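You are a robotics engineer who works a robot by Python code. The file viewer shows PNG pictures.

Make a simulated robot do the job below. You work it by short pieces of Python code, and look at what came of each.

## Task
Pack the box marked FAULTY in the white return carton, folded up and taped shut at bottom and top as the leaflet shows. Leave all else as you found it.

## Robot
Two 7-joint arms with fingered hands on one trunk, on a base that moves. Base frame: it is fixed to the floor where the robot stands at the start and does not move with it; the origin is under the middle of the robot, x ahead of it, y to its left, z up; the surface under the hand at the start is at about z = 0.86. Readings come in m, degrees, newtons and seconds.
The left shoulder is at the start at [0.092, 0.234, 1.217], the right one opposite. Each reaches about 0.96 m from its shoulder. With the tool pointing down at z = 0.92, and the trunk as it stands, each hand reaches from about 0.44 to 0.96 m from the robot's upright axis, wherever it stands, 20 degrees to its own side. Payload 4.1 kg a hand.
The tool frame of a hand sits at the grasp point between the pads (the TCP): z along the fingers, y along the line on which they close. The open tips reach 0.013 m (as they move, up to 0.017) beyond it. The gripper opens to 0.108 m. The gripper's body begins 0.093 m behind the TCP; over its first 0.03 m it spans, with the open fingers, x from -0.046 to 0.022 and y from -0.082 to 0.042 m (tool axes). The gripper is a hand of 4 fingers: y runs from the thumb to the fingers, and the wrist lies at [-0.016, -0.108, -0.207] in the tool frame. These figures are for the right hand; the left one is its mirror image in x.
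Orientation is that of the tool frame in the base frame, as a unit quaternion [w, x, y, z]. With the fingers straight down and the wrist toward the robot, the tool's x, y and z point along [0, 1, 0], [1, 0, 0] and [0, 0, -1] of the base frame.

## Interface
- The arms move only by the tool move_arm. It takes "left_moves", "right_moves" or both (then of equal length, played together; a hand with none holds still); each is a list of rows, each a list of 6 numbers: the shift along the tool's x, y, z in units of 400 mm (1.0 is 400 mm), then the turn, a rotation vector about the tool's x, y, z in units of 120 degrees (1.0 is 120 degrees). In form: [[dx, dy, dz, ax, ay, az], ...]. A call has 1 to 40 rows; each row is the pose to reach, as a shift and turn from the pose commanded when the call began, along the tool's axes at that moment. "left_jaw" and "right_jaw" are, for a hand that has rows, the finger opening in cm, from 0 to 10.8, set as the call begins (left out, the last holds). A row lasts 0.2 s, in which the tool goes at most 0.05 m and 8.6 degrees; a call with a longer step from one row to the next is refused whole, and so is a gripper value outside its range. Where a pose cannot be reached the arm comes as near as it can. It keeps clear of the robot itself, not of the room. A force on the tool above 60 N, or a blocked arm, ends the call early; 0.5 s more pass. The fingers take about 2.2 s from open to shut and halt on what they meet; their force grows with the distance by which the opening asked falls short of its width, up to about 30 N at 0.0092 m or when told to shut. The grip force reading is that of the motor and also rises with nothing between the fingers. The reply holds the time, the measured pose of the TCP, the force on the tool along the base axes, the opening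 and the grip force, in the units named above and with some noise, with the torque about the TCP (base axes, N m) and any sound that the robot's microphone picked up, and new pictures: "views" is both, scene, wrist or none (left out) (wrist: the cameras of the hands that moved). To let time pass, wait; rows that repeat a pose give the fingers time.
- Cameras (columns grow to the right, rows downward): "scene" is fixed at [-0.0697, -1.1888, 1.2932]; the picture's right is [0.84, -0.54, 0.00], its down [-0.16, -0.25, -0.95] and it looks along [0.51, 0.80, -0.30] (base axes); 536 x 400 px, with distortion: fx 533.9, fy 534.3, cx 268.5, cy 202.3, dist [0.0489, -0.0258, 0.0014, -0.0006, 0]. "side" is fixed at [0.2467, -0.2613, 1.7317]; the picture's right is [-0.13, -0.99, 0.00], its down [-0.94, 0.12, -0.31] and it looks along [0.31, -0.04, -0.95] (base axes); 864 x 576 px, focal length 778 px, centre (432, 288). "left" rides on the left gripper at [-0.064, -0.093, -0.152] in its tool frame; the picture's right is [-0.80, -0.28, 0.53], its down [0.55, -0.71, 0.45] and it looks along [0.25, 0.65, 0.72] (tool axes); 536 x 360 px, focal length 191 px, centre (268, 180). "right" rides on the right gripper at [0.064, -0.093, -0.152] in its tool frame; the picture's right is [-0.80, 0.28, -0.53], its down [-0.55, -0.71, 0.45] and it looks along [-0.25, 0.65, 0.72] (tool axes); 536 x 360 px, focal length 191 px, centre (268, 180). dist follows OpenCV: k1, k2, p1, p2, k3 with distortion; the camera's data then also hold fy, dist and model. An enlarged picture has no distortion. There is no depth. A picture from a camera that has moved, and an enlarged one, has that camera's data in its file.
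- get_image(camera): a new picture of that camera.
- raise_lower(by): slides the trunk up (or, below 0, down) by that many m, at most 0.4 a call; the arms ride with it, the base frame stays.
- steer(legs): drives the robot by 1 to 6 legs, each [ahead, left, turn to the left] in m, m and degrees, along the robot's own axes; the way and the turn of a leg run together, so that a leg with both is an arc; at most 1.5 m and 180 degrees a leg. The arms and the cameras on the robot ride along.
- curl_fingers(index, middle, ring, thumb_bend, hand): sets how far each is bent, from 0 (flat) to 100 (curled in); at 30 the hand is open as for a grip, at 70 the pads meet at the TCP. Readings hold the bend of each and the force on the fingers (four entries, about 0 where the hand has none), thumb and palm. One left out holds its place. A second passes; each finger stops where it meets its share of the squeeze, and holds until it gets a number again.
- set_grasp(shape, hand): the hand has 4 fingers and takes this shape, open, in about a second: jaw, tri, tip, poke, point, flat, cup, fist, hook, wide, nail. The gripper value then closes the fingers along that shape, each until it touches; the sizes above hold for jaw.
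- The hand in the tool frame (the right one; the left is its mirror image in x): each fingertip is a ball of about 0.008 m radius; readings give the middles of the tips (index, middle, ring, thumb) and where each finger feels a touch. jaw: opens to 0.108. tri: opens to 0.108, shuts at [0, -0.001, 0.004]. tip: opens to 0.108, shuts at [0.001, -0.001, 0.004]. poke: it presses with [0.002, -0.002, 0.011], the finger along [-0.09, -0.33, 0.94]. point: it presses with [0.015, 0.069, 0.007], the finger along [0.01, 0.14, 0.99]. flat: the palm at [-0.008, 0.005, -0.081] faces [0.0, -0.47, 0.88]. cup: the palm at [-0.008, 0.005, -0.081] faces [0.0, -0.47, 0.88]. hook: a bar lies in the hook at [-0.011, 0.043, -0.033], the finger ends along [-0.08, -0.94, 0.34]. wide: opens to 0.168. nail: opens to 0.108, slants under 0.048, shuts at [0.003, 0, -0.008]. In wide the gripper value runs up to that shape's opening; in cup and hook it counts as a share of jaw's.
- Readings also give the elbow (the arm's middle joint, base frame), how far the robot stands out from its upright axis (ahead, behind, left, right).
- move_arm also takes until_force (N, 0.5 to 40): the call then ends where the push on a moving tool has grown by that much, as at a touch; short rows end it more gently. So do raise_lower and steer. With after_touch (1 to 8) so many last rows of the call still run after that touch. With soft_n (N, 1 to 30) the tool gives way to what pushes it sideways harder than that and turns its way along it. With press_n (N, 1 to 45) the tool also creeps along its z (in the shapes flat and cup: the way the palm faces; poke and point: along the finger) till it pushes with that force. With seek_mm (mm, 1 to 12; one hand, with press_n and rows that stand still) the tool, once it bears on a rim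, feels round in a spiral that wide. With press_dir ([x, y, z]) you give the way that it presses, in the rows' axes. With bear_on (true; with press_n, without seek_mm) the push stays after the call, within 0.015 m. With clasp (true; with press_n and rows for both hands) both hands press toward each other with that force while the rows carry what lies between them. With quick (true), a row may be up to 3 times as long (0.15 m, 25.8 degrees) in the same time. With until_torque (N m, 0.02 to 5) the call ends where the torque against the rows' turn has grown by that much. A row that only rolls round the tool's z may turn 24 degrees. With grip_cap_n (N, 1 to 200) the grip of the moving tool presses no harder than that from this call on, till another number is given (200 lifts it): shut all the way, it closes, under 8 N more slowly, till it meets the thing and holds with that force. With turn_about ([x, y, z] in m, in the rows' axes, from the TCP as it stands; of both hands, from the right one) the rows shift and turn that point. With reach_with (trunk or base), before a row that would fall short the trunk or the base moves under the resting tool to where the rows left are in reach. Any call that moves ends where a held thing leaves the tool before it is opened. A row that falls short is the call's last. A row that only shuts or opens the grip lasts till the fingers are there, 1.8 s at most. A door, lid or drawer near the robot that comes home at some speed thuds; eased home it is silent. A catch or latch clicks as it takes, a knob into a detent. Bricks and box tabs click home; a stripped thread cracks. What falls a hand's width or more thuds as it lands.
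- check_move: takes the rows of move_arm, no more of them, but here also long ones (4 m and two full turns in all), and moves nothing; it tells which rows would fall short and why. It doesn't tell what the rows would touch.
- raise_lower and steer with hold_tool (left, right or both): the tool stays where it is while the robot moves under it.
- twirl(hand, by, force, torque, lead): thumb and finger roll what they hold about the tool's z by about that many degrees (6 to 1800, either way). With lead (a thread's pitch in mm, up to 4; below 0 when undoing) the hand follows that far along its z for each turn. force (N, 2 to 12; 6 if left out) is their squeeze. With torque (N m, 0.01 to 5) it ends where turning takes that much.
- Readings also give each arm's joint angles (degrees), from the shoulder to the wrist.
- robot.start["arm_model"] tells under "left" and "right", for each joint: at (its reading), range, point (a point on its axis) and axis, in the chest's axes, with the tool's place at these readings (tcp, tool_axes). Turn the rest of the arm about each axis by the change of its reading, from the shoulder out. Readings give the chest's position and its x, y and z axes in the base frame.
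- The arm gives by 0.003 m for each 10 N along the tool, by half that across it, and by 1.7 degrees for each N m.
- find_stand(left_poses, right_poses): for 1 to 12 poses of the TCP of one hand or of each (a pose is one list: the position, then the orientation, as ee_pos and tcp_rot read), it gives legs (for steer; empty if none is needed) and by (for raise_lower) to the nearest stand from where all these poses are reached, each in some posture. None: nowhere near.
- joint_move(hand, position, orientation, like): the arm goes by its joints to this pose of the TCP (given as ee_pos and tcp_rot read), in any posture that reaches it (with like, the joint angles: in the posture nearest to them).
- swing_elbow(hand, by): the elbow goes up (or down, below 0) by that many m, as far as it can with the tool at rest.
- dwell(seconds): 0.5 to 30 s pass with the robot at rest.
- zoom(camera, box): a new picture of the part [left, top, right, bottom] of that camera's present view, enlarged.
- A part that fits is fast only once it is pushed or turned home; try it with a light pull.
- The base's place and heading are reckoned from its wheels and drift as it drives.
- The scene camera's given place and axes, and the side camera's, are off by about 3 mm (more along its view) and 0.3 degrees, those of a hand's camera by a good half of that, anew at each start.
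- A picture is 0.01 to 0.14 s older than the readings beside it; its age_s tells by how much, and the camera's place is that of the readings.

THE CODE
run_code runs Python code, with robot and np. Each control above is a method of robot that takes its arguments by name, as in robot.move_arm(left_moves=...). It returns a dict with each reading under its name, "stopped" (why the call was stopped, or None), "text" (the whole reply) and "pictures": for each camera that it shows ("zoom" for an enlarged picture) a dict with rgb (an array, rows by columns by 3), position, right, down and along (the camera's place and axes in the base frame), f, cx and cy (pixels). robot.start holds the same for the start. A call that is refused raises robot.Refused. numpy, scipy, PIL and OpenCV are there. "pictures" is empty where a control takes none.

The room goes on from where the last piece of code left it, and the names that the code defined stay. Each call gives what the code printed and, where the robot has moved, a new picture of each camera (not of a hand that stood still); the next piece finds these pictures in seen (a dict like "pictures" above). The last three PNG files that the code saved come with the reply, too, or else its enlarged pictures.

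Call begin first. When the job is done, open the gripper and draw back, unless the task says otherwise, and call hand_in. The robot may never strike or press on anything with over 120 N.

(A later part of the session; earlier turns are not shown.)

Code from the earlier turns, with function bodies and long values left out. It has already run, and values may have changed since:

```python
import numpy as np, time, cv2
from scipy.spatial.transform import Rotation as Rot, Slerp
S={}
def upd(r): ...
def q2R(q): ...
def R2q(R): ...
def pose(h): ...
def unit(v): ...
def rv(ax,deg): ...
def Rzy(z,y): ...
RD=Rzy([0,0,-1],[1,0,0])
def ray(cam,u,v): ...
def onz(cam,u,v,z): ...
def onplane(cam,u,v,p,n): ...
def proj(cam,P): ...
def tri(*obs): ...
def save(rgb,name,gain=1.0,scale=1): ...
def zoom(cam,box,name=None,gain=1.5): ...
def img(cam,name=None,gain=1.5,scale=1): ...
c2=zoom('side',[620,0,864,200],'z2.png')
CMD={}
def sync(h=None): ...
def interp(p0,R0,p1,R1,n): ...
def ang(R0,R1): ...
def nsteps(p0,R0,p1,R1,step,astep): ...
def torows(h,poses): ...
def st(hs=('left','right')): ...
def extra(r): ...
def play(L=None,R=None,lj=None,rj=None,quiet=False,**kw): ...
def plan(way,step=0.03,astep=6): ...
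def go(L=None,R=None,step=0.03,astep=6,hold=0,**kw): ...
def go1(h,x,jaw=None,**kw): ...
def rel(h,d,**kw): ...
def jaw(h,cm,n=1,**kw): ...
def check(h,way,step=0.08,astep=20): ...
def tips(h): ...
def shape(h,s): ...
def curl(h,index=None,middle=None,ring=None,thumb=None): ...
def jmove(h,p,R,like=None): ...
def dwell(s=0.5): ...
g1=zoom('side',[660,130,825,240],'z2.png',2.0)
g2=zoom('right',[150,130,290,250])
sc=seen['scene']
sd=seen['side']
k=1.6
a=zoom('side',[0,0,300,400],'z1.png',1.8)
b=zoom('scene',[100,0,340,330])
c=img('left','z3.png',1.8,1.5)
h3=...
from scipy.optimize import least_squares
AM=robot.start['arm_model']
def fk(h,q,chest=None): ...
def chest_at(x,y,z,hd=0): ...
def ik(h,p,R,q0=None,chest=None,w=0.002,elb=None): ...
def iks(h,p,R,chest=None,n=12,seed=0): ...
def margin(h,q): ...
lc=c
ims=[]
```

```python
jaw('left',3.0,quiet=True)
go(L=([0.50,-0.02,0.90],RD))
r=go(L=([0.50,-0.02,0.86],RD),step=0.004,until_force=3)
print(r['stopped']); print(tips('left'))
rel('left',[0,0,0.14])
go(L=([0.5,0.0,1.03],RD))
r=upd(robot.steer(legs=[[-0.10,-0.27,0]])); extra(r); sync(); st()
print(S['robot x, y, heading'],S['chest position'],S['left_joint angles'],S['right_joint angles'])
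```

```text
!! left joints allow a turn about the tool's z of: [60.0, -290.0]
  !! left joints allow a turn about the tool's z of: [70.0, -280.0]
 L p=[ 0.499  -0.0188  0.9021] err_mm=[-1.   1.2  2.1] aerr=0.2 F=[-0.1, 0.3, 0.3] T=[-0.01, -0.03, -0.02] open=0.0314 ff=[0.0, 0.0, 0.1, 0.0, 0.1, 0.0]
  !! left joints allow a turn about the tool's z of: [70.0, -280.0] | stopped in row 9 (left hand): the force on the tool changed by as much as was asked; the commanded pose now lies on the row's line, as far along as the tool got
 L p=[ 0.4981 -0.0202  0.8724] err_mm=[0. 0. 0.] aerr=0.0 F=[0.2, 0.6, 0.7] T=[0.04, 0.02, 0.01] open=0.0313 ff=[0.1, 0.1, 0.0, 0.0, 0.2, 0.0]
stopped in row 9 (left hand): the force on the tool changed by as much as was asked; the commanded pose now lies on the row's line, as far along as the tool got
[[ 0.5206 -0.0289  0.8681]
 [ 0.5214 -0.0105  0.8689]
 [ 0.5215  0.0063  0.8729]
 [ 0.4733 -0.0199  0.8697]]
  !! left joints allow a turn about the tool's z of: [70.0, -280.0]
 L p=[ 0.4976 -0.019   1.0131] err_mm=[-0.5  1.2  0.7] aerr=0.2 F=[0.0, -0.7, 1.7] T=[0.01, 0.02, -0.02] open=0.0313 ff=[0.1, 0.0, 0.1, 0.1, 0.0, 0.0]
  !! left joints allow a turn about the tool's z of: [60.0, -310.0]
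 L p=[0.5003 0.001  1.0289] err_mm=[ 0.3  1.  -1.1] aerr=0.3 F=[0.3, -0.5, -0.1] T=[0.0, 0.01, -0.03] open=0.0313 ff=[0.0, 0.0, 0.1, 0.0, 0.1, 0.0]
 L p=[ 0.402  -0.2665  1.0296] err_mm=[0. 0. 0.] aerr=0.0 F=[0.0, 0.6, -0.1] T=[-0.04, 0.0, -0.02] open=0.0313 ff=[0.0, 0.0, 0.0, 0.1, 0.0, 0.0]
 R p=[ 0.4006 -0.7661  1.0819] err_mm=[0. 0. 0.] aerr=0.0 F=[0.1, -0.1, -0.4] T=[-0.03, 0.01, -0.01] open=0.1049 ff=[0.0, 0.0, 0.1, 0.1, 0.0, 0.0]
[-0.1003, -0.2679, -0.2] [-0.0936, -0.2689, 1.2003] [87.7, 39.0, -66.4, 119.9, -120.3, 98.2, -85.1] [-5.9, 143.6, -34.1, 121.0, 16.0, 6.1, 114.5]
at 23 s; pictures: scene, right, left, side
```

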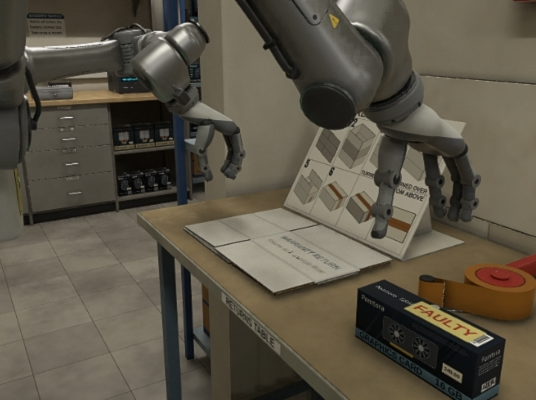

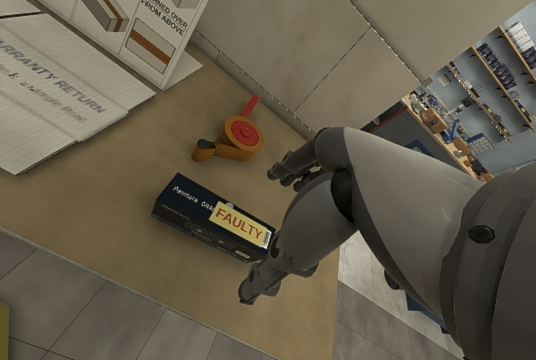

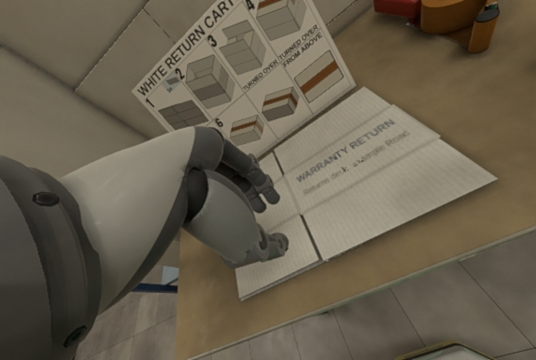

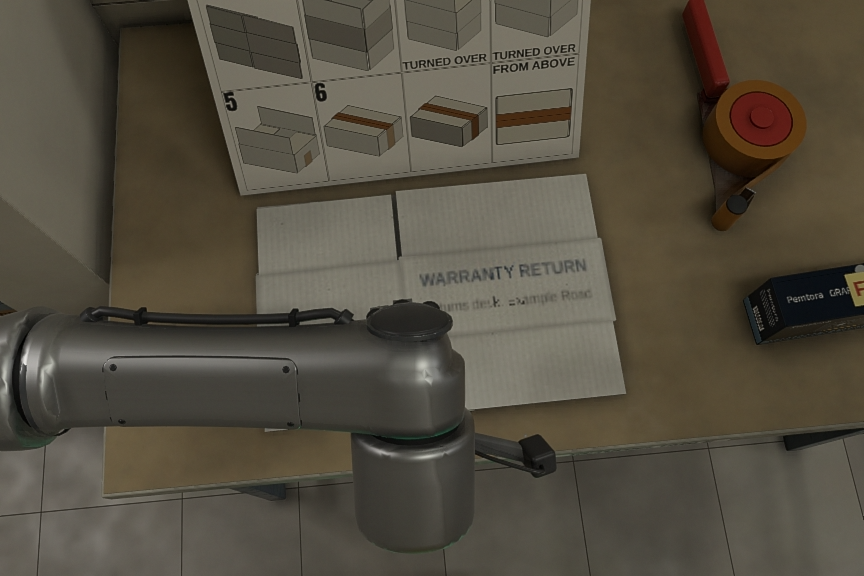

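```python
h4 = r'''
def extra(r):
    known=('time:','left_','right_','trunk travel','robot x','stands out','chest ','left joints allow','right joints allow')
    out=[l for l in r['text'].split('\n') if l.strip() and not l.startswith(known)]
    if out: print('  !!',' | '.join(out))
def overlay(c,pts=(),lines=(),gain=1.5,rad=None,scale=1):
    im=np.clip(c['rgb'].astype(float)*gain,0,255).astype(np.uint8).copy()
    if scale!=1: im=cv2.resize(im,None,fx=scale,fy=scale,interpolation=cv2.INTER_CUBIC)
    f=lambda P: tuple(int(round(x*16)) for x in np.clip(proj(c,P)*scale,-20000,20000))
    for P in pts:
        d=(np.array(P)-c['position'])@c['along']
        if d<=0: continue
        r=3 if rad is None else rad*c['f']/d*scale
        cv2.circle(im,f(P),int(r*16),(0,255,0),1,cv2.LINE_AA,4)
    for L in lines:
        for a,b in zip(L[:-1],L[1:]):
            if min((np.array(a)-c['position'])@c['along'],(np.array(b)-c['position'])@c['along'])>0.01:
                cv2.line(im,f(a),f(b),(255,0,255),1,cv2.LINE_AA,4)
    return im
CAMS={k:robot.start['pictures'][k] for k in ('side','scene')}
SIZE={'side':(864,576),'scene':(536,400),'left':(536,360),'right':(536,360)}
FIX={}
def fixcam(name,c):
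    if name in FIX:
        dR,dp=FIX[name]; c=dict(c)
        for k in ('right','down','along'): c[k]=dR@np.array(c[k])
        c['position']=np.array(c['position'])+dp
    return c
def zat(cam,P,half):
    """zoom round world point P, half = half width in m"""
    c=fixcam(cam,CAMS[cam]) if cam in CAMS else img(cam)
    u,v=proj(c,P); d=(np.array(P)-c['position'])@c['along']; W,H=SIZE[cam]
    w=min(max(half*c['f']/d,W/12),W/2); h=w*H/W
    u=np.clip(u,w,W-w); v=np.clip(v,h,H-h)
    return fixcam(cam,zoom(cam,[u-w,v-h,u+w,v+h]))
def hcat(ims):
    H=max(i.shape[0] for i in ims)
    return np.hstack([np.pad(i,((0,H-i.shape[0]),(0,0),(0,0))) for i in ims])
def vcat(ims):
    W=max(i.shape[1] for i in ims)
    return np.vstack([np.pad(i,((0,0),(0,W-i.shape[1]),(0,0))) for i in ims])
'''
open('helpers4.py','w').write(h4); exec(h4)
sd=seen['side']
for u,v in [(0,200),(107,310)]:
    o,d=ray(sd,u,v); o2,d2=ray(sc,221,100)
    t=np.linalg.solve(np.array([d[:2],-d2[:2]]).T,(o2-o)[:2]); print('pillar',o+d*t[0])
go(L=([0.46,-0.06,0.95],RD),R=([0.47,-0.50,0.95],RD),lj=10.8,rj=10.8)
dwell(1)
cal1={}
for h in ('left','right'):
    T=tips(h); cal1[h]=(T,zat('side',T.mean(0),0.1),zat('scene',T.mean(0),0.1))
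    save(hcat([overlay(cal1[h][1],T,rad=0.008,gain=2),overlay(cal1[h][2],T,rad=0.008,gain=2)]),f'z_{h}.png')
```

```text
pillar [0.6031 0.0989 1.0673]
pillar [0.6473 0.1836 0.5999]
 L p=[ 0.4595 -0.0606  0.9495] err_mm=[-0.5 -0.6 -0.5] aerr=0.2 F=[1.0, -0.2, -0.1] T=[-0.03, 0.02, -0.02] open=0.1046 ff=[0.0, 0.0, 0.0, 0.1, 0.1, 0.0]
 R p=[ 0.4704 -0.4983  0.9512] err_mm=[0.4 1.7 1.2] aerr=0.3 F=[-0.5, -0.1, -0.2] T=[0.04, -0.02, 0.01] open=0.1049 ff=[0.0, 0.0, 0.0, 0.0, 0.1, 0.0]
at 29 s; pictures: scene, right, left, side, z_left.png, z_right.png
```

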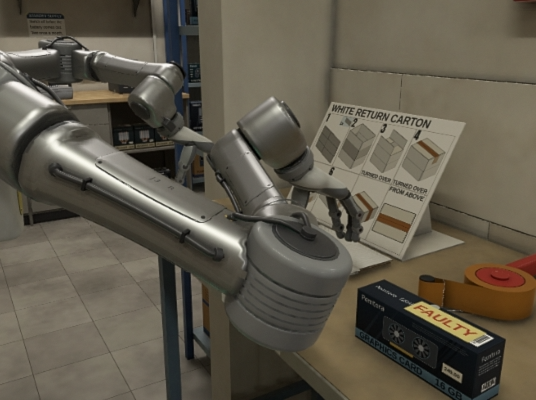

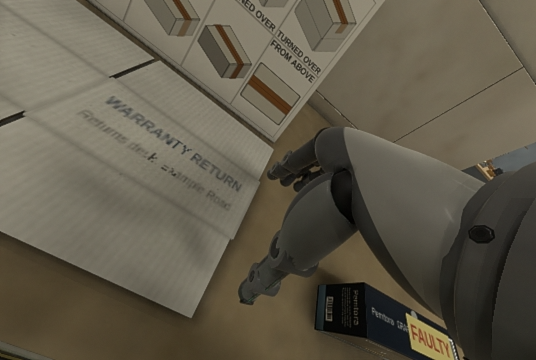

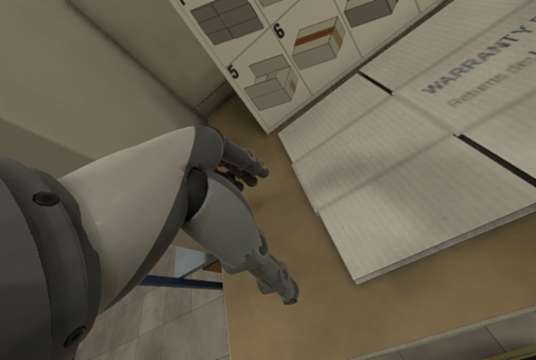

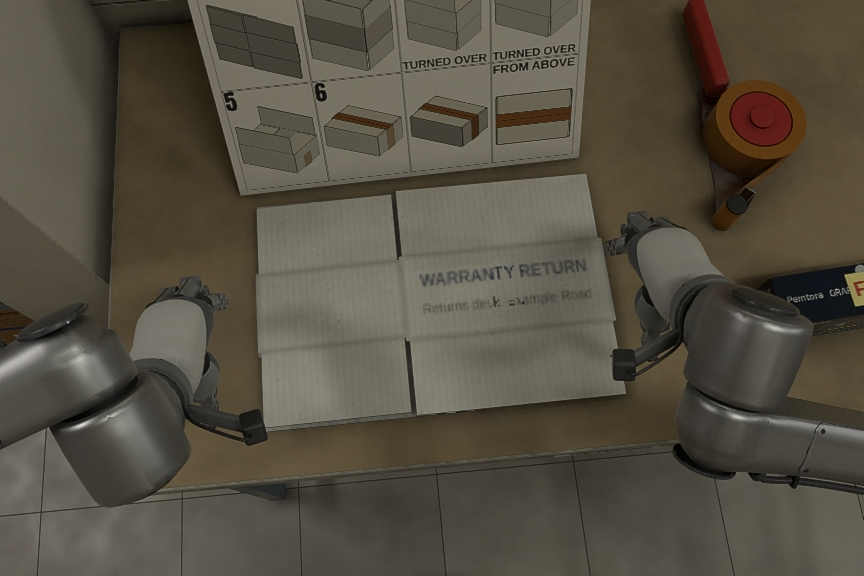

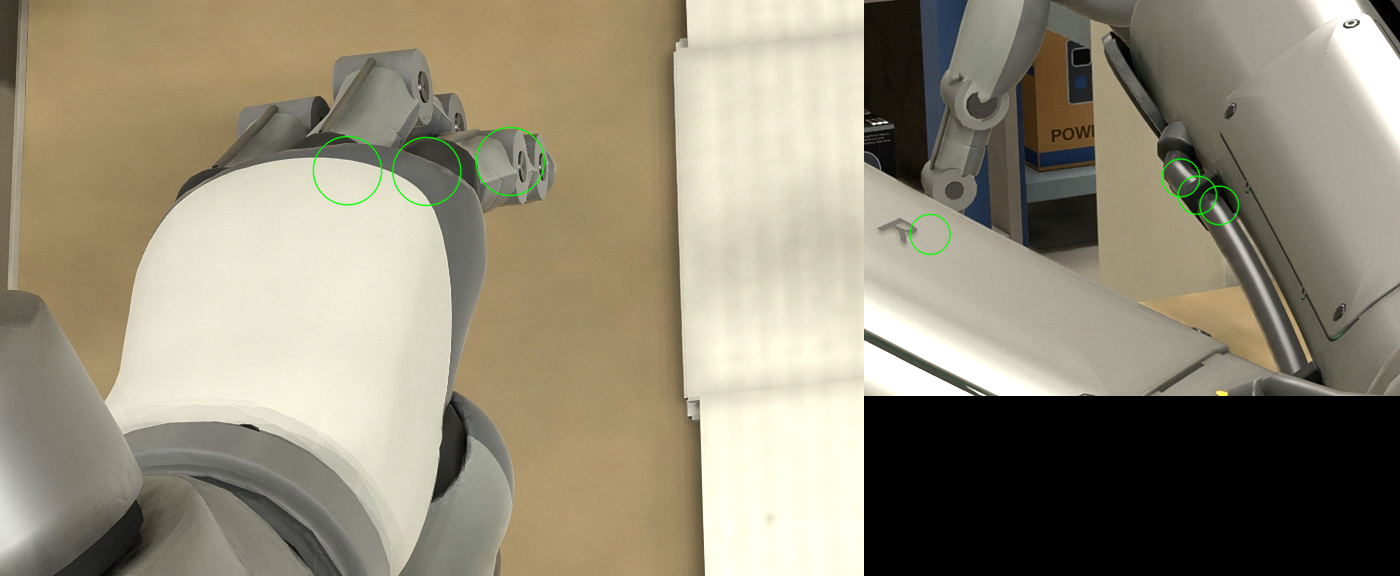

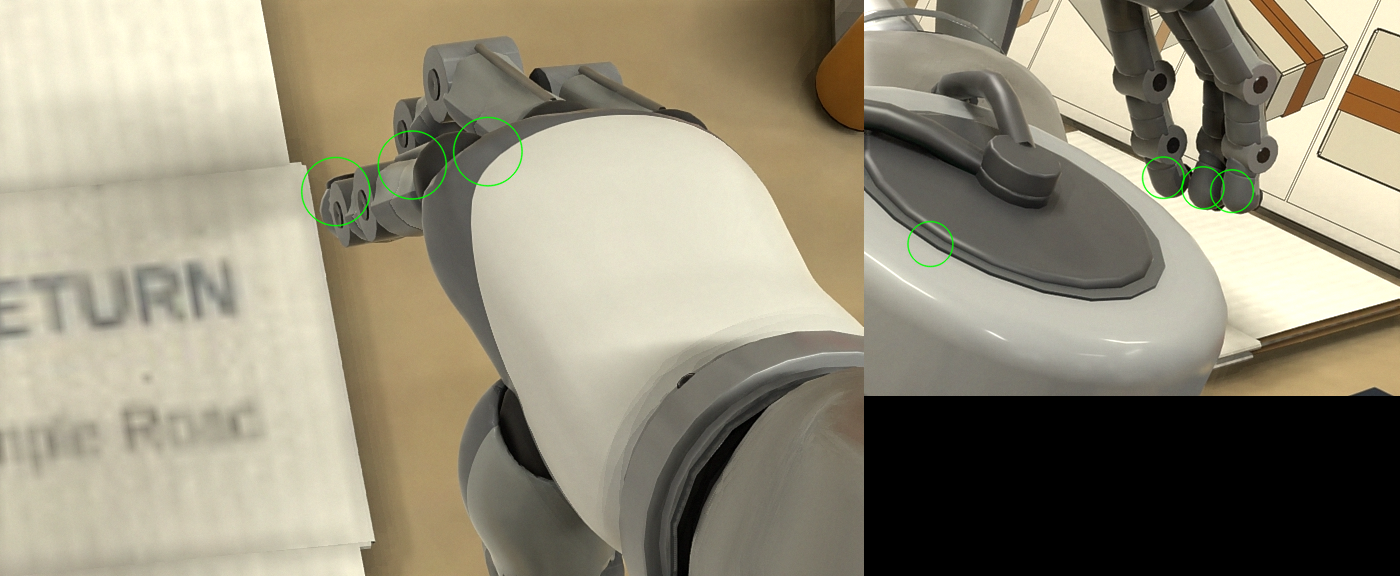

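```python
lc=seen['left']; rc=seen['right']
print('nearL',onz(lc,356,281,0.869),'farL',onz(lc,278,133,0.869),'nearR',onz(rc,192,318,0.869),'farR',onz(rc,273,147,0.869))
print(S['right_elbow'],S['left_elbow'],S['right_joint angles'],S['left_joint angles'])
zl=zoom('left',[330,200,536,310]); zr=zoom('right',[160,150,300,330])
save(vcat([overlay(zl,gain=1.8,scale=1.6),overlay(zr,gain=1.8,scale=1.6)]),'z1.png')
r=upd(robot.swing_elbow(hand='right',by=0.35)); extra(r); st()
print(S['right_elbow'],S['right_joint angles'])
```

```text
nearL [ 0.3947 -0.0929  0.869 ] farL [ 0.6611 -0.1001  0.869 ] nearR [ 0.3823 -0.4966  0.869 ] farR [ 0.6672 -0.5008  0.869 ]
[0.1902, -0.799, 1.0691] [0.2376, 0.2617, 1.2314] [39.4, 59.1, -44.9, 135.2, 36.5, -90.2, 70.8] [70.9, 69.9, -69.6, 121.8, -126.3, 71.4, -105.5]
  !! right hand out of reach, approached as far as the arm can: row 1
 L p=[ 0.4599 -0.0601  0.9491] err_mm=[-0.1 -0.1 -0.9] aerr=0.2 F=[-0.5, -0.2, -0.7] T=[-0.03, 0.02, -0.01] open=0.1046 ff=[0.0, 0.0, 0.0, 0.0, 0.0, 0.0]
 R p=[ 0.4703 -0.4988  0.9515] err_mm=[0.3 1.2 1.5] aerr=0.2 F=[0.1, 0.5, -0.7] T=[0.0, 0.01, 0.0] open=0.1049 ff=[0.1, 0.1, 0.1, 0.0, 0.0, 0.1]
[0.2481, -0.7328, 1.396] [115.4, 65.3, -145.4, 133.4, 22.8, -44.0, 124.6]
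at 32 s; pictures: scene, side, z1.png
```

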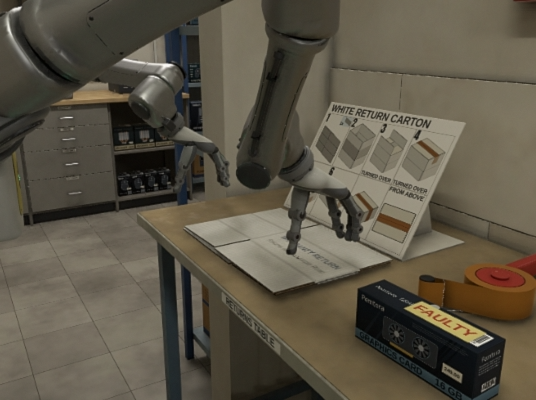

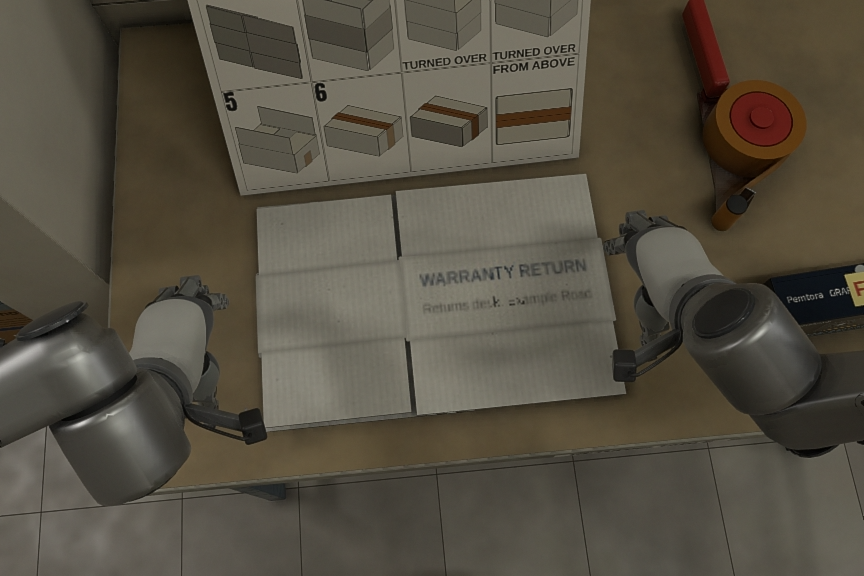

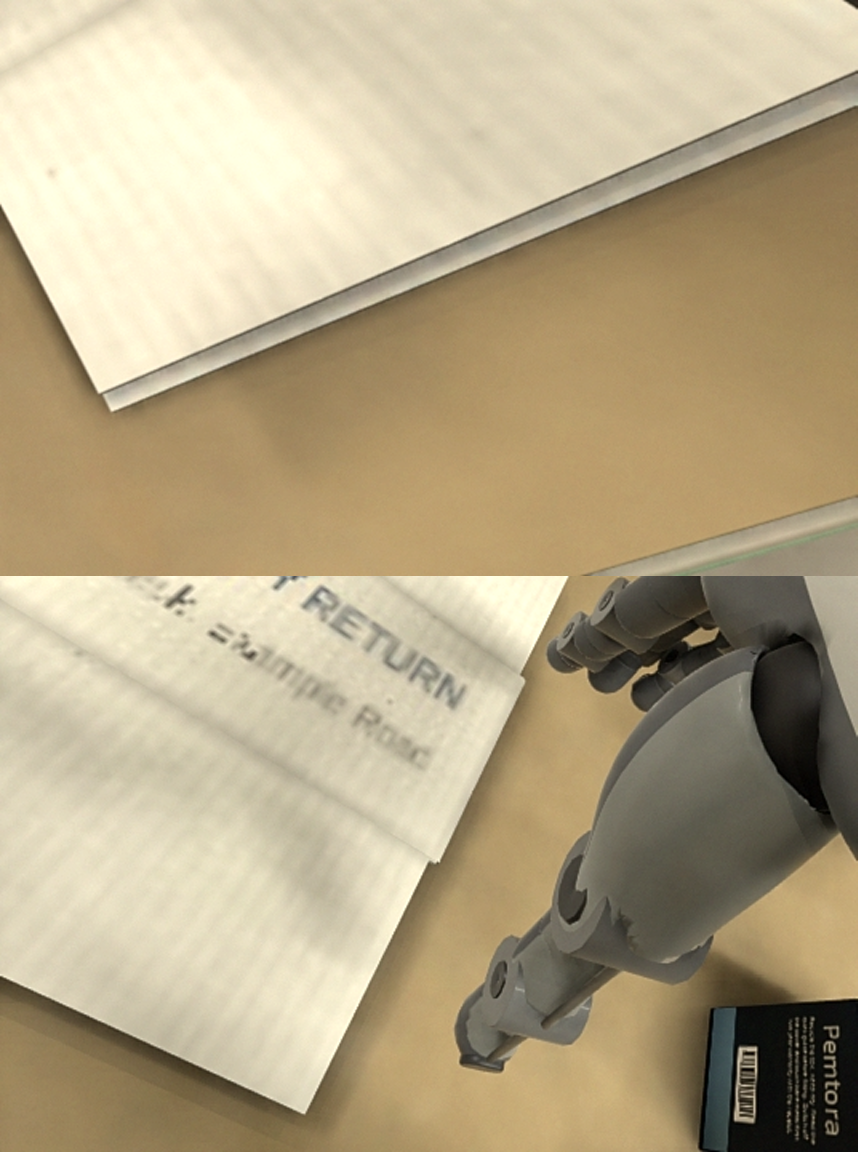

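```python
zp=zoom('side',[0,150,240,350],'z1.png',2.0)
def Rleft(psi,lean):
    return rv([1,0,0],-lean)@Rzy([0,0,-1],[np.sin(np.radians(psi)),-np.cos(np.radians(psi)),0])
RL=Rleft(40,20); RR=rv([1,0,0],10)@Rzy([0,0,-1],[0.03,1,0])
print(RL,RR)
tl=np.array(S['left_fingertips']); print((RL@tl.T).T)
pL=np.array([0.528,-0.085,0.869])-RL@tl[0]
tr=np.array(S['right_fingertips']); pR=np.array([0.516,-0.514,0.869])-RR@tr[1]
RHl=Rzy([1,0,0],[0,-1,0]); RHr=Rzy([1,0,0],[0,1,0])
RVl=Rzy([0,0,-1],[0,-1,0]); RVr=Rzy([0,0,-1],[0,1,0])
for zc in (1.2,1.35):
    ch=chest_at(-0.094,-0.269,zc)
    print('chest',zc)
    for nm,h,p,R in [('A','left',pL,RL),('C0','right',pR,RR),('C1','right',pR+[0,0.19,0.167],RR),('HL','left',[0.43,-0.095,0.945],RHl),('HR','right',[0.43,-0.337,0.945],RHr),('VL','left',[0.48,-0.17,1.08],RVl),('VR','right',[0.48,-0.41,1.08],RVr)]:
        for q,pts in iks(h,p,R,ch,n=6)[:4]: print(nm,np.round(q),'m',round(margin(h,q)),'elb',pts[3].round(2),'wr',pts[5].round(2))
```

```text
[[ 0.766   0.6428  0.    ]
 [ 0.604  -0.7198 -0.342 ]
 [-0.2198  0.262  -0.9397]] [[-0.9996  0.03    0.    ]
 [ 0.0295  0.9844  0.1736]
 [ 0.0052  0.1736 -0.9848]]
[[ 0.0318 -0.0509  0.0143]
 [ 0.0469 -0.0391  0.0099]
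 [ 0.0612 -0.0284  0.0096]
 [-0.033   0.0473 -0.0191]]
chest 1.2
A [ 55.  73. -88.  96. -18.  19. 100.] m 48 elb [0.19 0.29 1.16] wr [0.44 0.12 1.02]
A [ 93.  -7. 142. 108. 130. 107.  41.] m 5 elb [ 0.35 -0.17  1.18] wr [0.44 0.12 1.02]
A [  94.   -4.  132.   90.  -49. -103. -120.] m 12 elb [ 0.36 -0.15  1.19] wr [0.44 0.12 1.02]
A [ 43.  69. -68.  91. -43.  27. 121.] m 51 elb [0.17 0.3  1.12] wr [0.44 0.12 1.02]
C0 [ 55.  68. -80.  73. -34.  60.  80.] m 55 elb [ 0.21 -0.81  1.15] wr [ 0.52 -0.72  1.05]
C0 [ 93.   6. 138.  92.  99. 106.  10.] m 9 elb [ 0.37 -0.45  1.21] wr [ 0.52 -0.72  1.05]
C0 [  91.    7.  132.   68.  -72. -106. -146.] m 9 elb [ 0.37 -0.46  1.2 ] wr [ 0.52 -0.72  1.05]
C0 [  99.   54. -143.   75. -159.  -55. -124.] m 4 elb [ 0.31 -0.7   1.31] wr [ 0.52 -0.72  1.05]
C1 [ 81.  64. -87.  90. -38.  49. 110.] m 54 elb [ 0.28 -0.76  1.25] wr [ 0.52 -0.53  1.21]
C1 [122. -11. 145. 108.  99. 106.  26.] m 2 elb [ 0.3  -0.29  1.34] wr [ 0.52 -0.53  1.21]
C1 [ 120.  -10.  139.   85.  -75. -106. -131.] m 8 elb [ 0.31 -0.3   1.33] wr [ 0.52 -0.53  1.21]
C1 [ 124.   46. -141.   91. -154.  -44. -105.] m 6 elb [ 0.29 -0.6   1.45] wr [ 0.52 -0.53  1.21]
HL [  41.   73.  -79.  143.  129.   48. -161.] m 1 elb [0.15 0.31 1.12] wr [0.22 0.01 0.96]
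HL [  2.  53. -39. 122. -74. -13.  25.] m 22 elb [0.01 0.27 0.96] wr [0.22 0.01 0.96]
HL [ -10.   26.   -9.  121. -102.   23.   39.] m 23 elb [-0.07  0.14  0.86] wr [0.22 0.01 0.96]
HR [  9.  38. -53. 124. -49. -27. -13.] m 20 elb [ 0.05 -0.72  0.89] wr [ 0.22 -0.45  0.96]
HR [ -10.    6.  -12.  122. -123.   33.   43.] m 22 elb [-0.06 -0.54  0.82] wr [ 0.22 -0.45  0.96]
VL [ 96.  62. -95.  93. -42.  52. 122.] m 50 elb [0.28 0.19 1.32] wr [ 0.5  -0.06  1.29]
VL [133. -16. 145. 112.  92. 101.  30.] m 2 elb [ 0.25 -0.28  1.38] wr [ 0.5  -0.06  1.29]
VL [ 130.  -15.  141.   88.  -83. -102. -127.] m 6 elb [ 0.26 -0.28  1.37] wr [ 0.5  -0.06  1.29]
VL [ 136.   39. -146.   95. -157.  -43.  -95.] m 1 elb [0.25 0.01 1.51] wr [ 0.5  -0.06  1.29]
VR [ 92.  67. -92.  93. -43.  56. 118.] m 51 elb [ 0.26 -0.76  1.31] wr [ 0.5  -0.52  1.29]
VR [130. -11. 142. 112.  88. 102.  26.] m 5 elb [ 0.27 -0.28  1.38] wr [ 0.5  -0.52  1.29]
VR [ 128.  -11.  139.   88.  -85. -104. -132.] m 8 elb [ 0.28 -0.28  1.37] wr [ 0.5  -0.52  1.29]
VR [ 135.   45. -146.   96. -163.  -45.  -95.] m 1 elb [ 0.25 -0.59  1.5 ] wr [ 0.5  -0.52  1.29]
chest 1.35
A [ 42.  59. -87.  81.  -3.  19.  75.] m 60 elb [0.19 0.26 1.21] wr [0.44 0.12 1.02]
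A [ 72.  -9. 137.  88. 146. 100.  44.] m 10 elb [ 0.32 -0.14  1.2 ] wr [0.44 0.12 1.02]
A [  74.   -7.  123.   75.  -32.  -98. -116.] m 16 elb [ 0.33 -0.12  1.21] wr [0.44 0.12 1.02]
A [ 26.  50. -51.  71. -55.  35. 109.] m 63 elb [0.15 0.24 1.13] wr [0.44 0.12 1.02]
C0 [ 47.  54. -82.  55. -31.  58.  65.] m 53 elb [ 0.23 -0.77  1.21] wr [ 0.52 -0.72  1.05]
C0 [ 72.   3. 131.  73. 118. 104.  16.] m 11 elb [ 0.34 -0.47  1.21] wr [ 0.52 -0.72  1.05]
C0 [  71.    5.  119.   51.  -52. -102. -141.] m 13 elb [ 0.35 -0.49  1.22] wr [ 0.52 -0.72  1.05]
C0 [ 37.  49. -54.  50. -56.  68.  73.] m 47 elb [ 0.21 -0.75  1.16] wr [ 0.52 -0.72  1.05]
C1 [ 64.  56. -82.  83. -45.  44. 102.] m 61 elb [ 0.28 -0.75  1.3 ] wr [ 0.52 -0.53  1.21]
C1 [104. -16. 144. 102. 113. 102.  21.] m 3 elb [ 0.32 -0.3   1.37] wr [ 0.52 -0.53  1.21]
C1 [ 103.  -14.  136.   80.  -64. -101. -137.] m 9 elb [ 0.33 -0.31  1.38] wr [ 0.52 -0.53  1.21]
C1 [ 106.   41. -138.   85. -150.  -37. -119.] m 9 elb [ 0.34 -0.6   1.49] wr [ 0.52 -0.53  1.21]
HL [  34.   59.  -90.  122.  104.   52. -147.] m 22 elb [0.15 0.27 1.18] wr [0.22 0.01 0.96]
HL [-12.  30. -34. 112.  11.   5. -83.] m 32 elb [-0.08  0.15  1.01] wr [0.22 0.01 0.96]
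HL [-14.  23. -26. 103. -36.  15. -40.] m 41 elb [-0.1   0.11  1.  ] wr [0.22 0.01 0.96]
HL [-16.  12. -12.  99. -65.  29. -18.] m 35 elb [-0.11  0.04  0.98] wr [0.22 0.01 0.96]
HR [  51.   43. -107.  121.  118.   70. -154.] m 18 elb [ 0.26 -0.71  1.18] wr [ 0.22 -0.45  0.96]
HR [-11.  16. -38. 109.  -1.  -1. -83.] m 35 elb [-0.08 -0.59  0.98] wr [ 0.22 -0.45  0.96]
HR [-12.  13. -34. 102. -39.   7. -46.] m 36 elb [-0.08 -0.58  0.98] wr [ 0.22 -0.45  0.96]
HR [-14.   6. -23.  98. -67.  19. -23.] m 29 elb [-0.1  -0.53  0.97] wr [ 0.22 -0.45  0.96]
VL [ 79.  57. -93.  91. -52.  44. 118.] m 53 elb [0.3  0.19 1.38] wr [ 0.5  -0.06  1.29]
VL [116. -22. 146. 111. 107.  97.  24.] m 1 elb [ 0.28 -0.29  1.42] wr [ 0.5  -0.06  1.29]
VL [ 116.  -20.  142.   88.  -74.  -94. -135.] m 3 elb [ 0.29 -0.28  1.43] wr [ 0.5  -0.06  1.29]
VL [ 58.  50. -56.  88. -77.  65. 130.] m 42 elb [0.29 0.19 1.26] wr [ 0.5  -0.06  1.29]
VR [ 75.  61. -89.  91. -52.  47. 114.] m 53 elb [ 0.28 -0.76  1.37] wr [ 0.5  -0.52  1.29]
VR [114. -17. 144. 111. 103.  97.  19.] m 3 elb [ 0.3  -0.27  1.43] wr [ 0.5  -0.52  1.29]
VR [ 112.  -16.  138.   88.  -75.  -97. -139.] m 7 elb [ 0.31 -0.28  1.42] wr [ 0.5  -0.52  1.29]
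VR [ 56.  55. -56.  88. -74.  66. 124.] m 48 elb [ 0.26 -0.76  1.27] wr [ 0.5  -0.52  1.29]
at 32 s; pictures: z1.png
```

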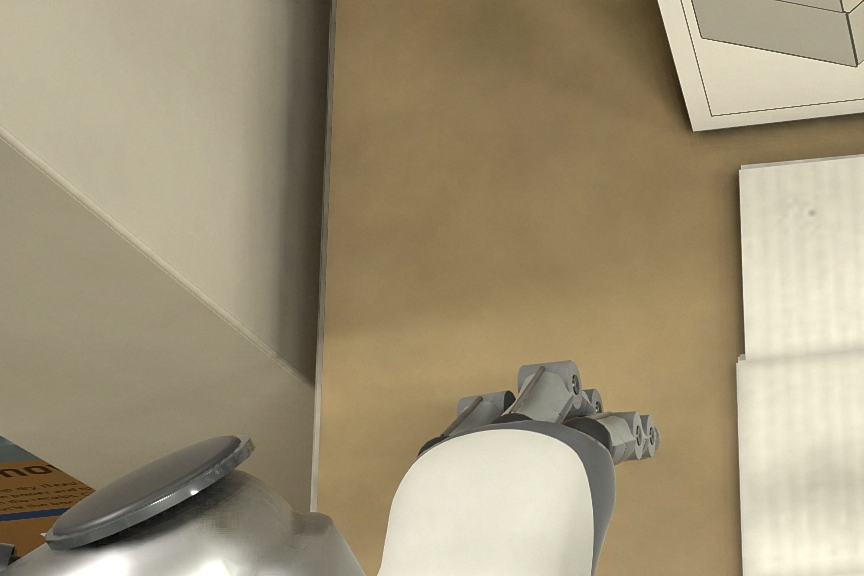

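```python
r=upd(robot.raise_lower(by=0.15)); extra(r); sync()
for h in ('left','right'):
    curl(h,27,27,27,100); r=curl(h,27,27,27,100); print(S[h+'_fingertips'],S[h+'_bend'])
def Rhd(hdg_deg,lean):
    """tool y heading (deg from +X toward +Y), fingers leaning toward that heading by lean"""
    hd=np.array([np.cos(np.radians(hdg_deg)),np.sin(np.radians(hdg_deg)),0]); l=np.radians(lean)
    return Rzy(hd*np.sin(l)+np.array([0,0,-np.cos(l)]), hd*np.cos(l)+np.array([0,0,np.sin(l)]))
RL=Rhd(-55,10); RR=Rhd(88.3,8)
tl=np.array(S['left_fingertips']); tr=np.array(S['right_fingertips'])
print((RL@tl.T).T,(RR@tr.T).T)
pL=np.array([0.522,-0.070,0.869])-RL@tl[0]; pR=np.array([0.516,-0.530,0.869])-RR@tr[1]
jmove('right',pR+[0,0,0.15],RR,like=[55,55,-82,65,-35,52,80])
jmove('left',pL+[0,-0.02,0.15],RL,like=[50,59,-87,81,-10,19,80])
print(S['left_joint angles'],S['right_joint angles'],S['left_elbow'],S['right_elbow'])
```

```text
[[-0.009, 0.0675, 0.0013], [0.0097, 0.0677, 0.003], [0.0284, 0.0669, -0.0012], [-0.0122, 0.0387, -0.0355]] [27.0, 27.0, 27.0, 99.0]
[[0.0089, 0.0651, 0.0019], [-0.0101, 0.067, 0.0037], [-0.0283, 0.0673, -0.001], [0.0118, 0.036, -0.0324]] [27.0, 27.0, 27.0, 99.0]
[[ 0.0309 -0.0598  0.0104]
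 [ 0.0465 -0.0495  0.0088]
 [ 0.0609 -0.0375  0.0128]
 [ 0.0083 -0.0332  0.0417]] [[-0.007   0.065   0.0072]
 [ 0.0121  0.0665  0.0057]
 [ 0.0303  0.0656  0.0104]
 [-0.0109  0.0315  0.0371]]
 R p=[ 0.5048 -0.5977  1.0144] err_mm=[ 0.9 -1.2  1.1] aerr=0.0 F=[-0.4, 0.6, 0.3] T=[0.01, -0.02, 0.0] open=0.0304 ff=[0.0, 0.0, 0.0, 0.0, 0.0, 0.0]
 L p=[ 0.491  -0.0308  1.0093] err_mm=[-0.1 -0.6  0.7] aerr=0.1 F=[0.6, 0.9, 0.0] T=[0.02, -0.01, 0.0] open=0.0318 ff=[0.0, 0.1, 0.0, 0.0, 0.0, 0.0]
[71.6, 75.2, -108.5, 105.9, -13.2, 5.5, 90.2] [52.5, 69.0, -72.7, 72.4, -40.2, 62.7, 82.2] [0.2061, 0.2885, 1.3732] [0.2022, -0.8185, 1.295]
at 47 s; pictures: scene, right, left, side
```

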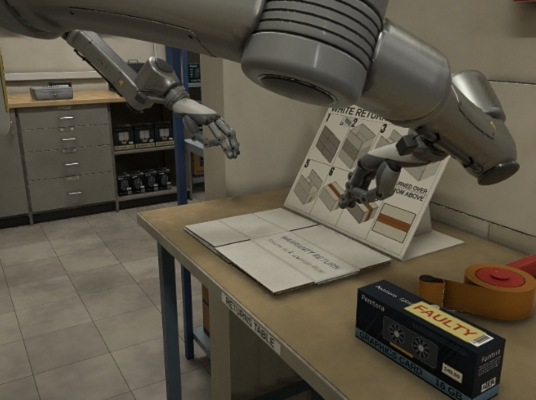

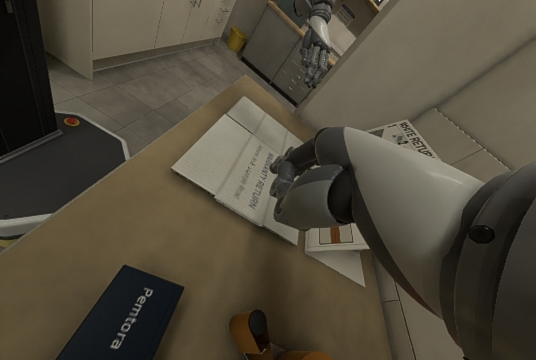

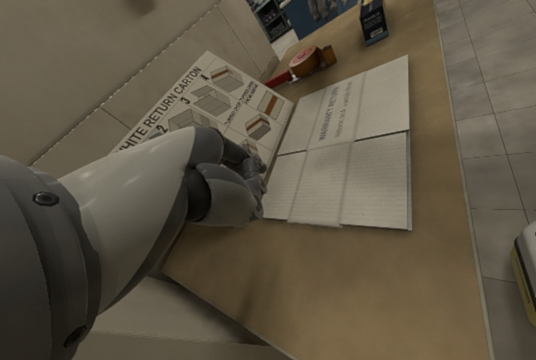

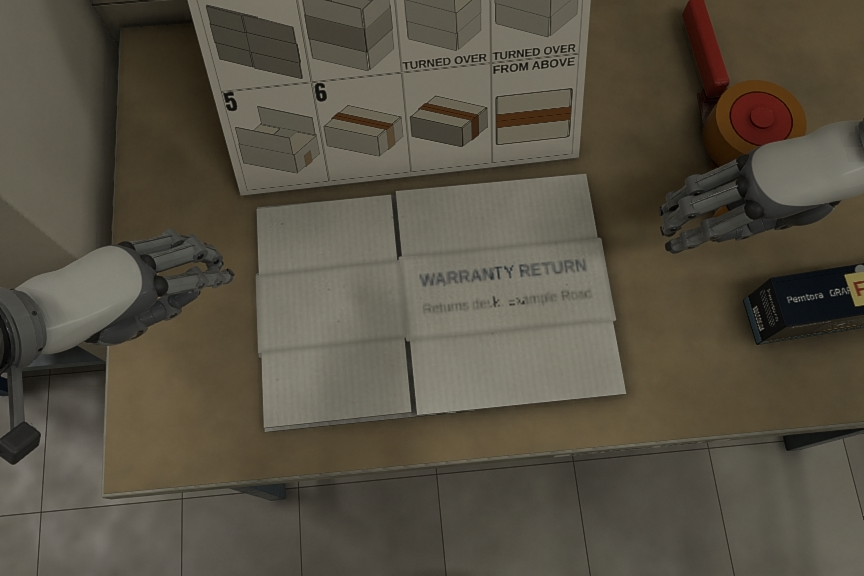

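```python
go(L=(pL+[0,0,0.012],RL),R=(pR+[0,0,0.012],RR))
for h in ('left','right'):
    r=rel(h,[0,0,-0.022],step=0.002,until_force=3); print(tips(h))
    rel(h,[0,0,0.0012])
zl=zat('left',[0.525,-0.095,0.868],0.07); zr=zat('right',[0.516,-0.505,0.868],0.07)
save(hcat([overlay(zl,gain=1.7,scale=1.4),overlay(zr,gain=1.7,scale=1.4)]),'z1.png')
```

```text
L p=[ 0.4925 -0.0119  0.8712] err_mm=[ 1.4 -1.7  0.6] aerr=0.1 F=[0.3, -0.3, 0.0] T=[0.0, -0.01, -0.02] open=0.0318 ff=[0.1, 0.0, 0.0, 0.0, 0.0, 0.0]
 R p=[ 0.5055 -0.5971  0.8769] err_mm=[ 1.6 -0.6  1.6] aerr=0.0 F=[0.1, -0.2, 0.1] T=[0.02, 0.03, 0.03] open=0.0306 ff=[0.1, 0.0, 0.0, 0.1, 0.0, 0.0]
  !! stopped in row 8 (left hand): the force on the tool changed by as much as was asked; the commanded pose now lies on the row's line, as far along as the tool got
 L p=[ 0.4931 -0.0102  0.86  ] err_mm=[0. 0. 0.] aerr=0.0 F=[-0.9, 1.1, 1.5] T=[-0.08, -0.08, 0.03] open=0.0319 ff=[0.0, 1.8, 0.0, 0.1, 0.0, 0.0]
[[ 0.5241 -0.0699  0.8707]
 [ 0.5399 -0.0601  0.8674]
 [ 0.5541 -0.0475  0.8731]
 [ 0.5014 -0.0432  0.9018]]
 L p=[ 0.4918 -0.0106  0.8595] err_mm=[-1.3 -0.4 -1.7] aerr=0.4 F=[0.0, 0.4, 0.1] T=[-0.02, 0.04, -0.01] open=0.0318 ff=[0.1, 0.0, 0.1, 0.0, 0.1, 0.0]
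  !! stopped in row 10 (right hand): the force on the tool changed by as much as was asked; the commanded pose now lies on the row's line, as far along as the tool got
 R p=[ 0.5053 -0.5965  0.8609] err_mm=[0. 0. 0.] aerr=0.0 F=[0.1, 0.8, 1.1] T=[0.07, 0.0, 0.03] open=0.0309 ff=[0.0, 1.1, 0.1, 0.0, 0.0, 0.0]
[[ 0.499  -0.5294  0.8685]
 [ 0.5173 -0.53    0.8667]
 [ 0.5355 -0.5308  0.8714]
 [ 0.494  -0.5643  0.899 ]]
 R p=[ 0.5049 -0.5971  0.8617] err_mm=[-0.4 -0.6 -0.4] aerr=0.1 F=[-0.8, -0.5, 0.1] T=[0.04, 0.0, -0.01] open=0.031 ff=[0.0, 0.0, 0.0, 0.0, 0.0, 0.1]
at 55 s; pictures: scene, right, left, side, z1.png
```

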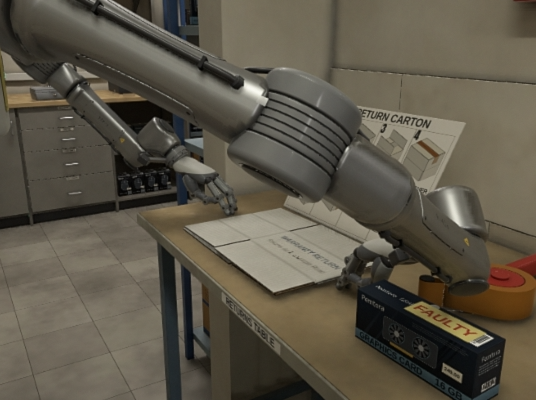

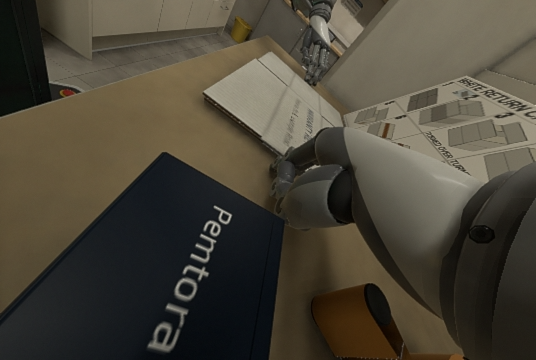

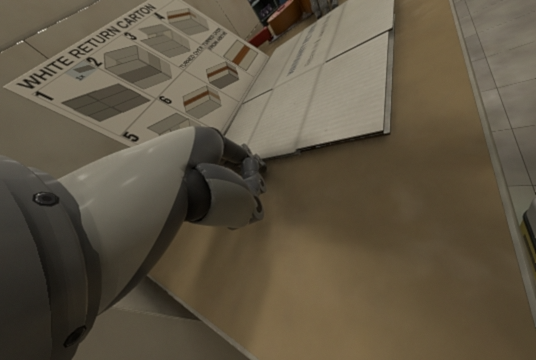

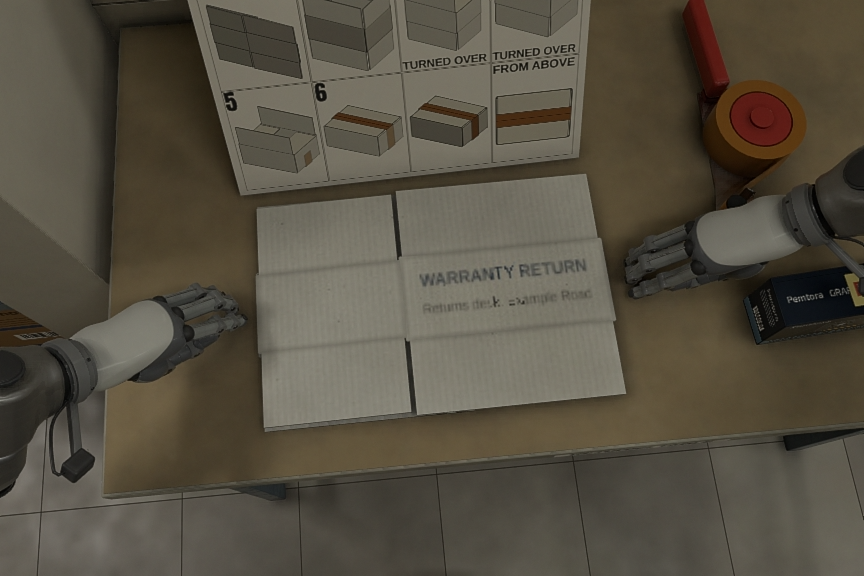

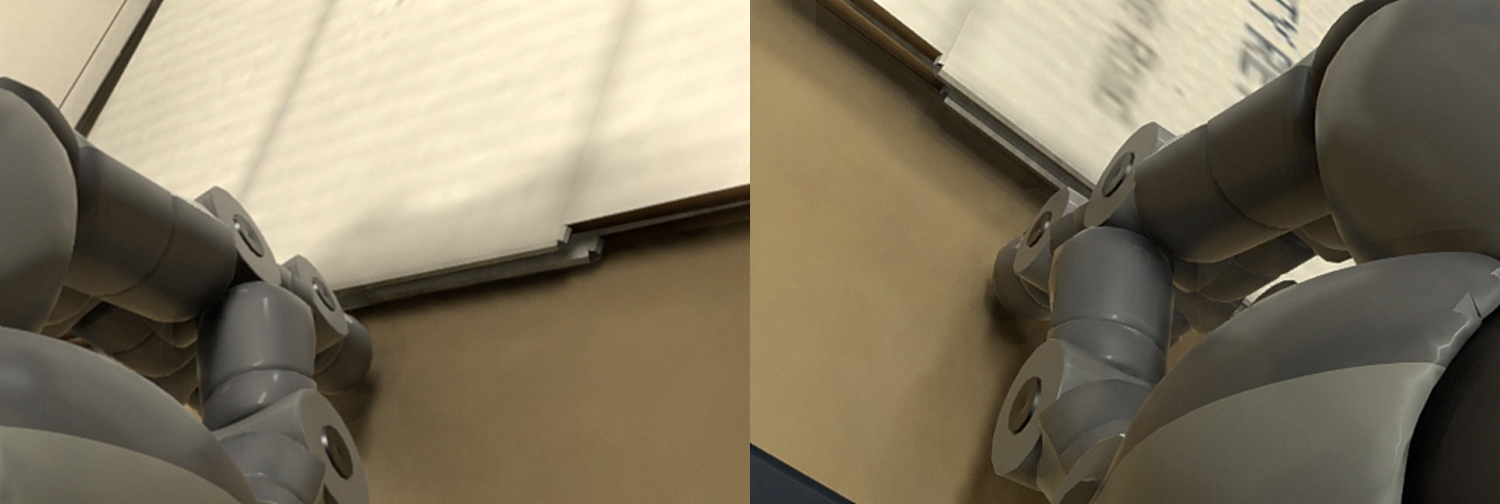

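```python
RL=RL@rv([0,1,0],12)
tl=np.array(S['left_fingertips']); print((RL@tl.T).T)
go(L=(np.array([0.522,-0.072,0.874])-RL@tl[0],RL))
r=rel('left',[0,0,-0.012],step=0.002,until_force=3); print(tips('left'))
CMD['left']=(CMD['left'][0],CMD['left'][1])
rel('left',[0,-0.016,0.001],step=0.004)
print(tips('left'))
r=rel('right',[0.0008,0.026,0],step=0.002,until_force=4); print(tips('right'))
dwell(0.6); st()
```

```text
[[ 0.0315 -0.0598  0.0086]
 [ 0.0468 -0.0487  0.0095]
 [ 0.0596 -0.0372  0.0186]
 [ 0.0036 -0.038   0.0388]]
 L p=[ 0.4891 -0.0138  0.8647] err_mm=[-1.4 -1.6 -0.7] aerr=0.2 F=[0.0, 0.8, 0.0] T=[-0.03, -0.01, 0.02] open=0.0319 ff=[0.0, 0.1, 0.0, 0.0, 0.0, 0.0]
  !! stopped in row 5 (left hand): the force on the tool changed by as much as was asked; the commanded pose now lies on the row's line, as far along as the tool got
 L p=[ 0.4894 -0.0131  0.8589] err_mm=[0. 0. 0.] aerr=0.0 F=[2.3, -0.8, 2.1] T=[-0.13, -0.08, 0.08] open=0.0312 ff=[2.2, 0.1, 0.0, 0.0, 0.1, 0.0]
[[ 0.5191 -0.0713  0.8661]
 [ 0.5356 -0.0612  0.8682]
 [ 0.549  -0.0504  0.8774]
 [ 0.4929 -0.0504  0.8967]]
 L p=[ 0.491  -0.0259  0.8595] err_mm=[ 1.6  3.2 -0.4] aerr=0.3 F=[2.4, 3.1, 3.5] T=[-0.16, -0.1, 0.19] open=0.0306 ff=[3.4, 0.0, 0.0, 0.0, 0.0, 0.0]
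[[ 0.518  -0.0842  0.8655]
 [ 0.5373 -0.0738  0.869 ]
 [ 0.5507 -0.0629  0.8782]
 [ 0.494  -0.064   0.8967]]
  !! stopped in row 13 (right hand): the force on the tool changed by as much as was asked; the commanded pose now lies on the row's line, as far along as the tool got
 R p=[ 0.5056 -0.5784  0.862 ] err_mm=[0. 0. 0.] aerr=0.0 F=[-0.4, -2.1, -0.5] T=[-0.07, -0.02, -0.01] open=0.0306 ff=[0.0, 2.2, 0.1, 0.1, 0.1, 0.0]
[[ 0.4994 -0.5113  0.8694]
 [ 0.5175 -0.5104  0.8679]
 [ 0.5359 -0.5128  0.8723]
 [ 0.4944 -0.5462  0.9001]]
 L p=[ 0.4908 -0.0238  0.8592] err_mm=[ 1.4  5.3 -0.7] aerr=0.6 F=[1.6, 4.8, 0.9] T=[-0.04, 0.03, 0.17] open=0.0309 ff=[4.7, 0.0, 0.0, 0.0, 0.1, 0.0]
 R p=[ 0.5045 -0.578   0.8643] err_mm=[-1.1  0.4  2.3] aerr=0.3 F=[-1.5, -3.9, 1.4] T=[0.18, -0.04, 0.07] open=0.0307 ff=[1.0, 4.8, 0.1, 0.1, 0.0, 0.0]
at 64 s; pictures: scene, right, left, side
```

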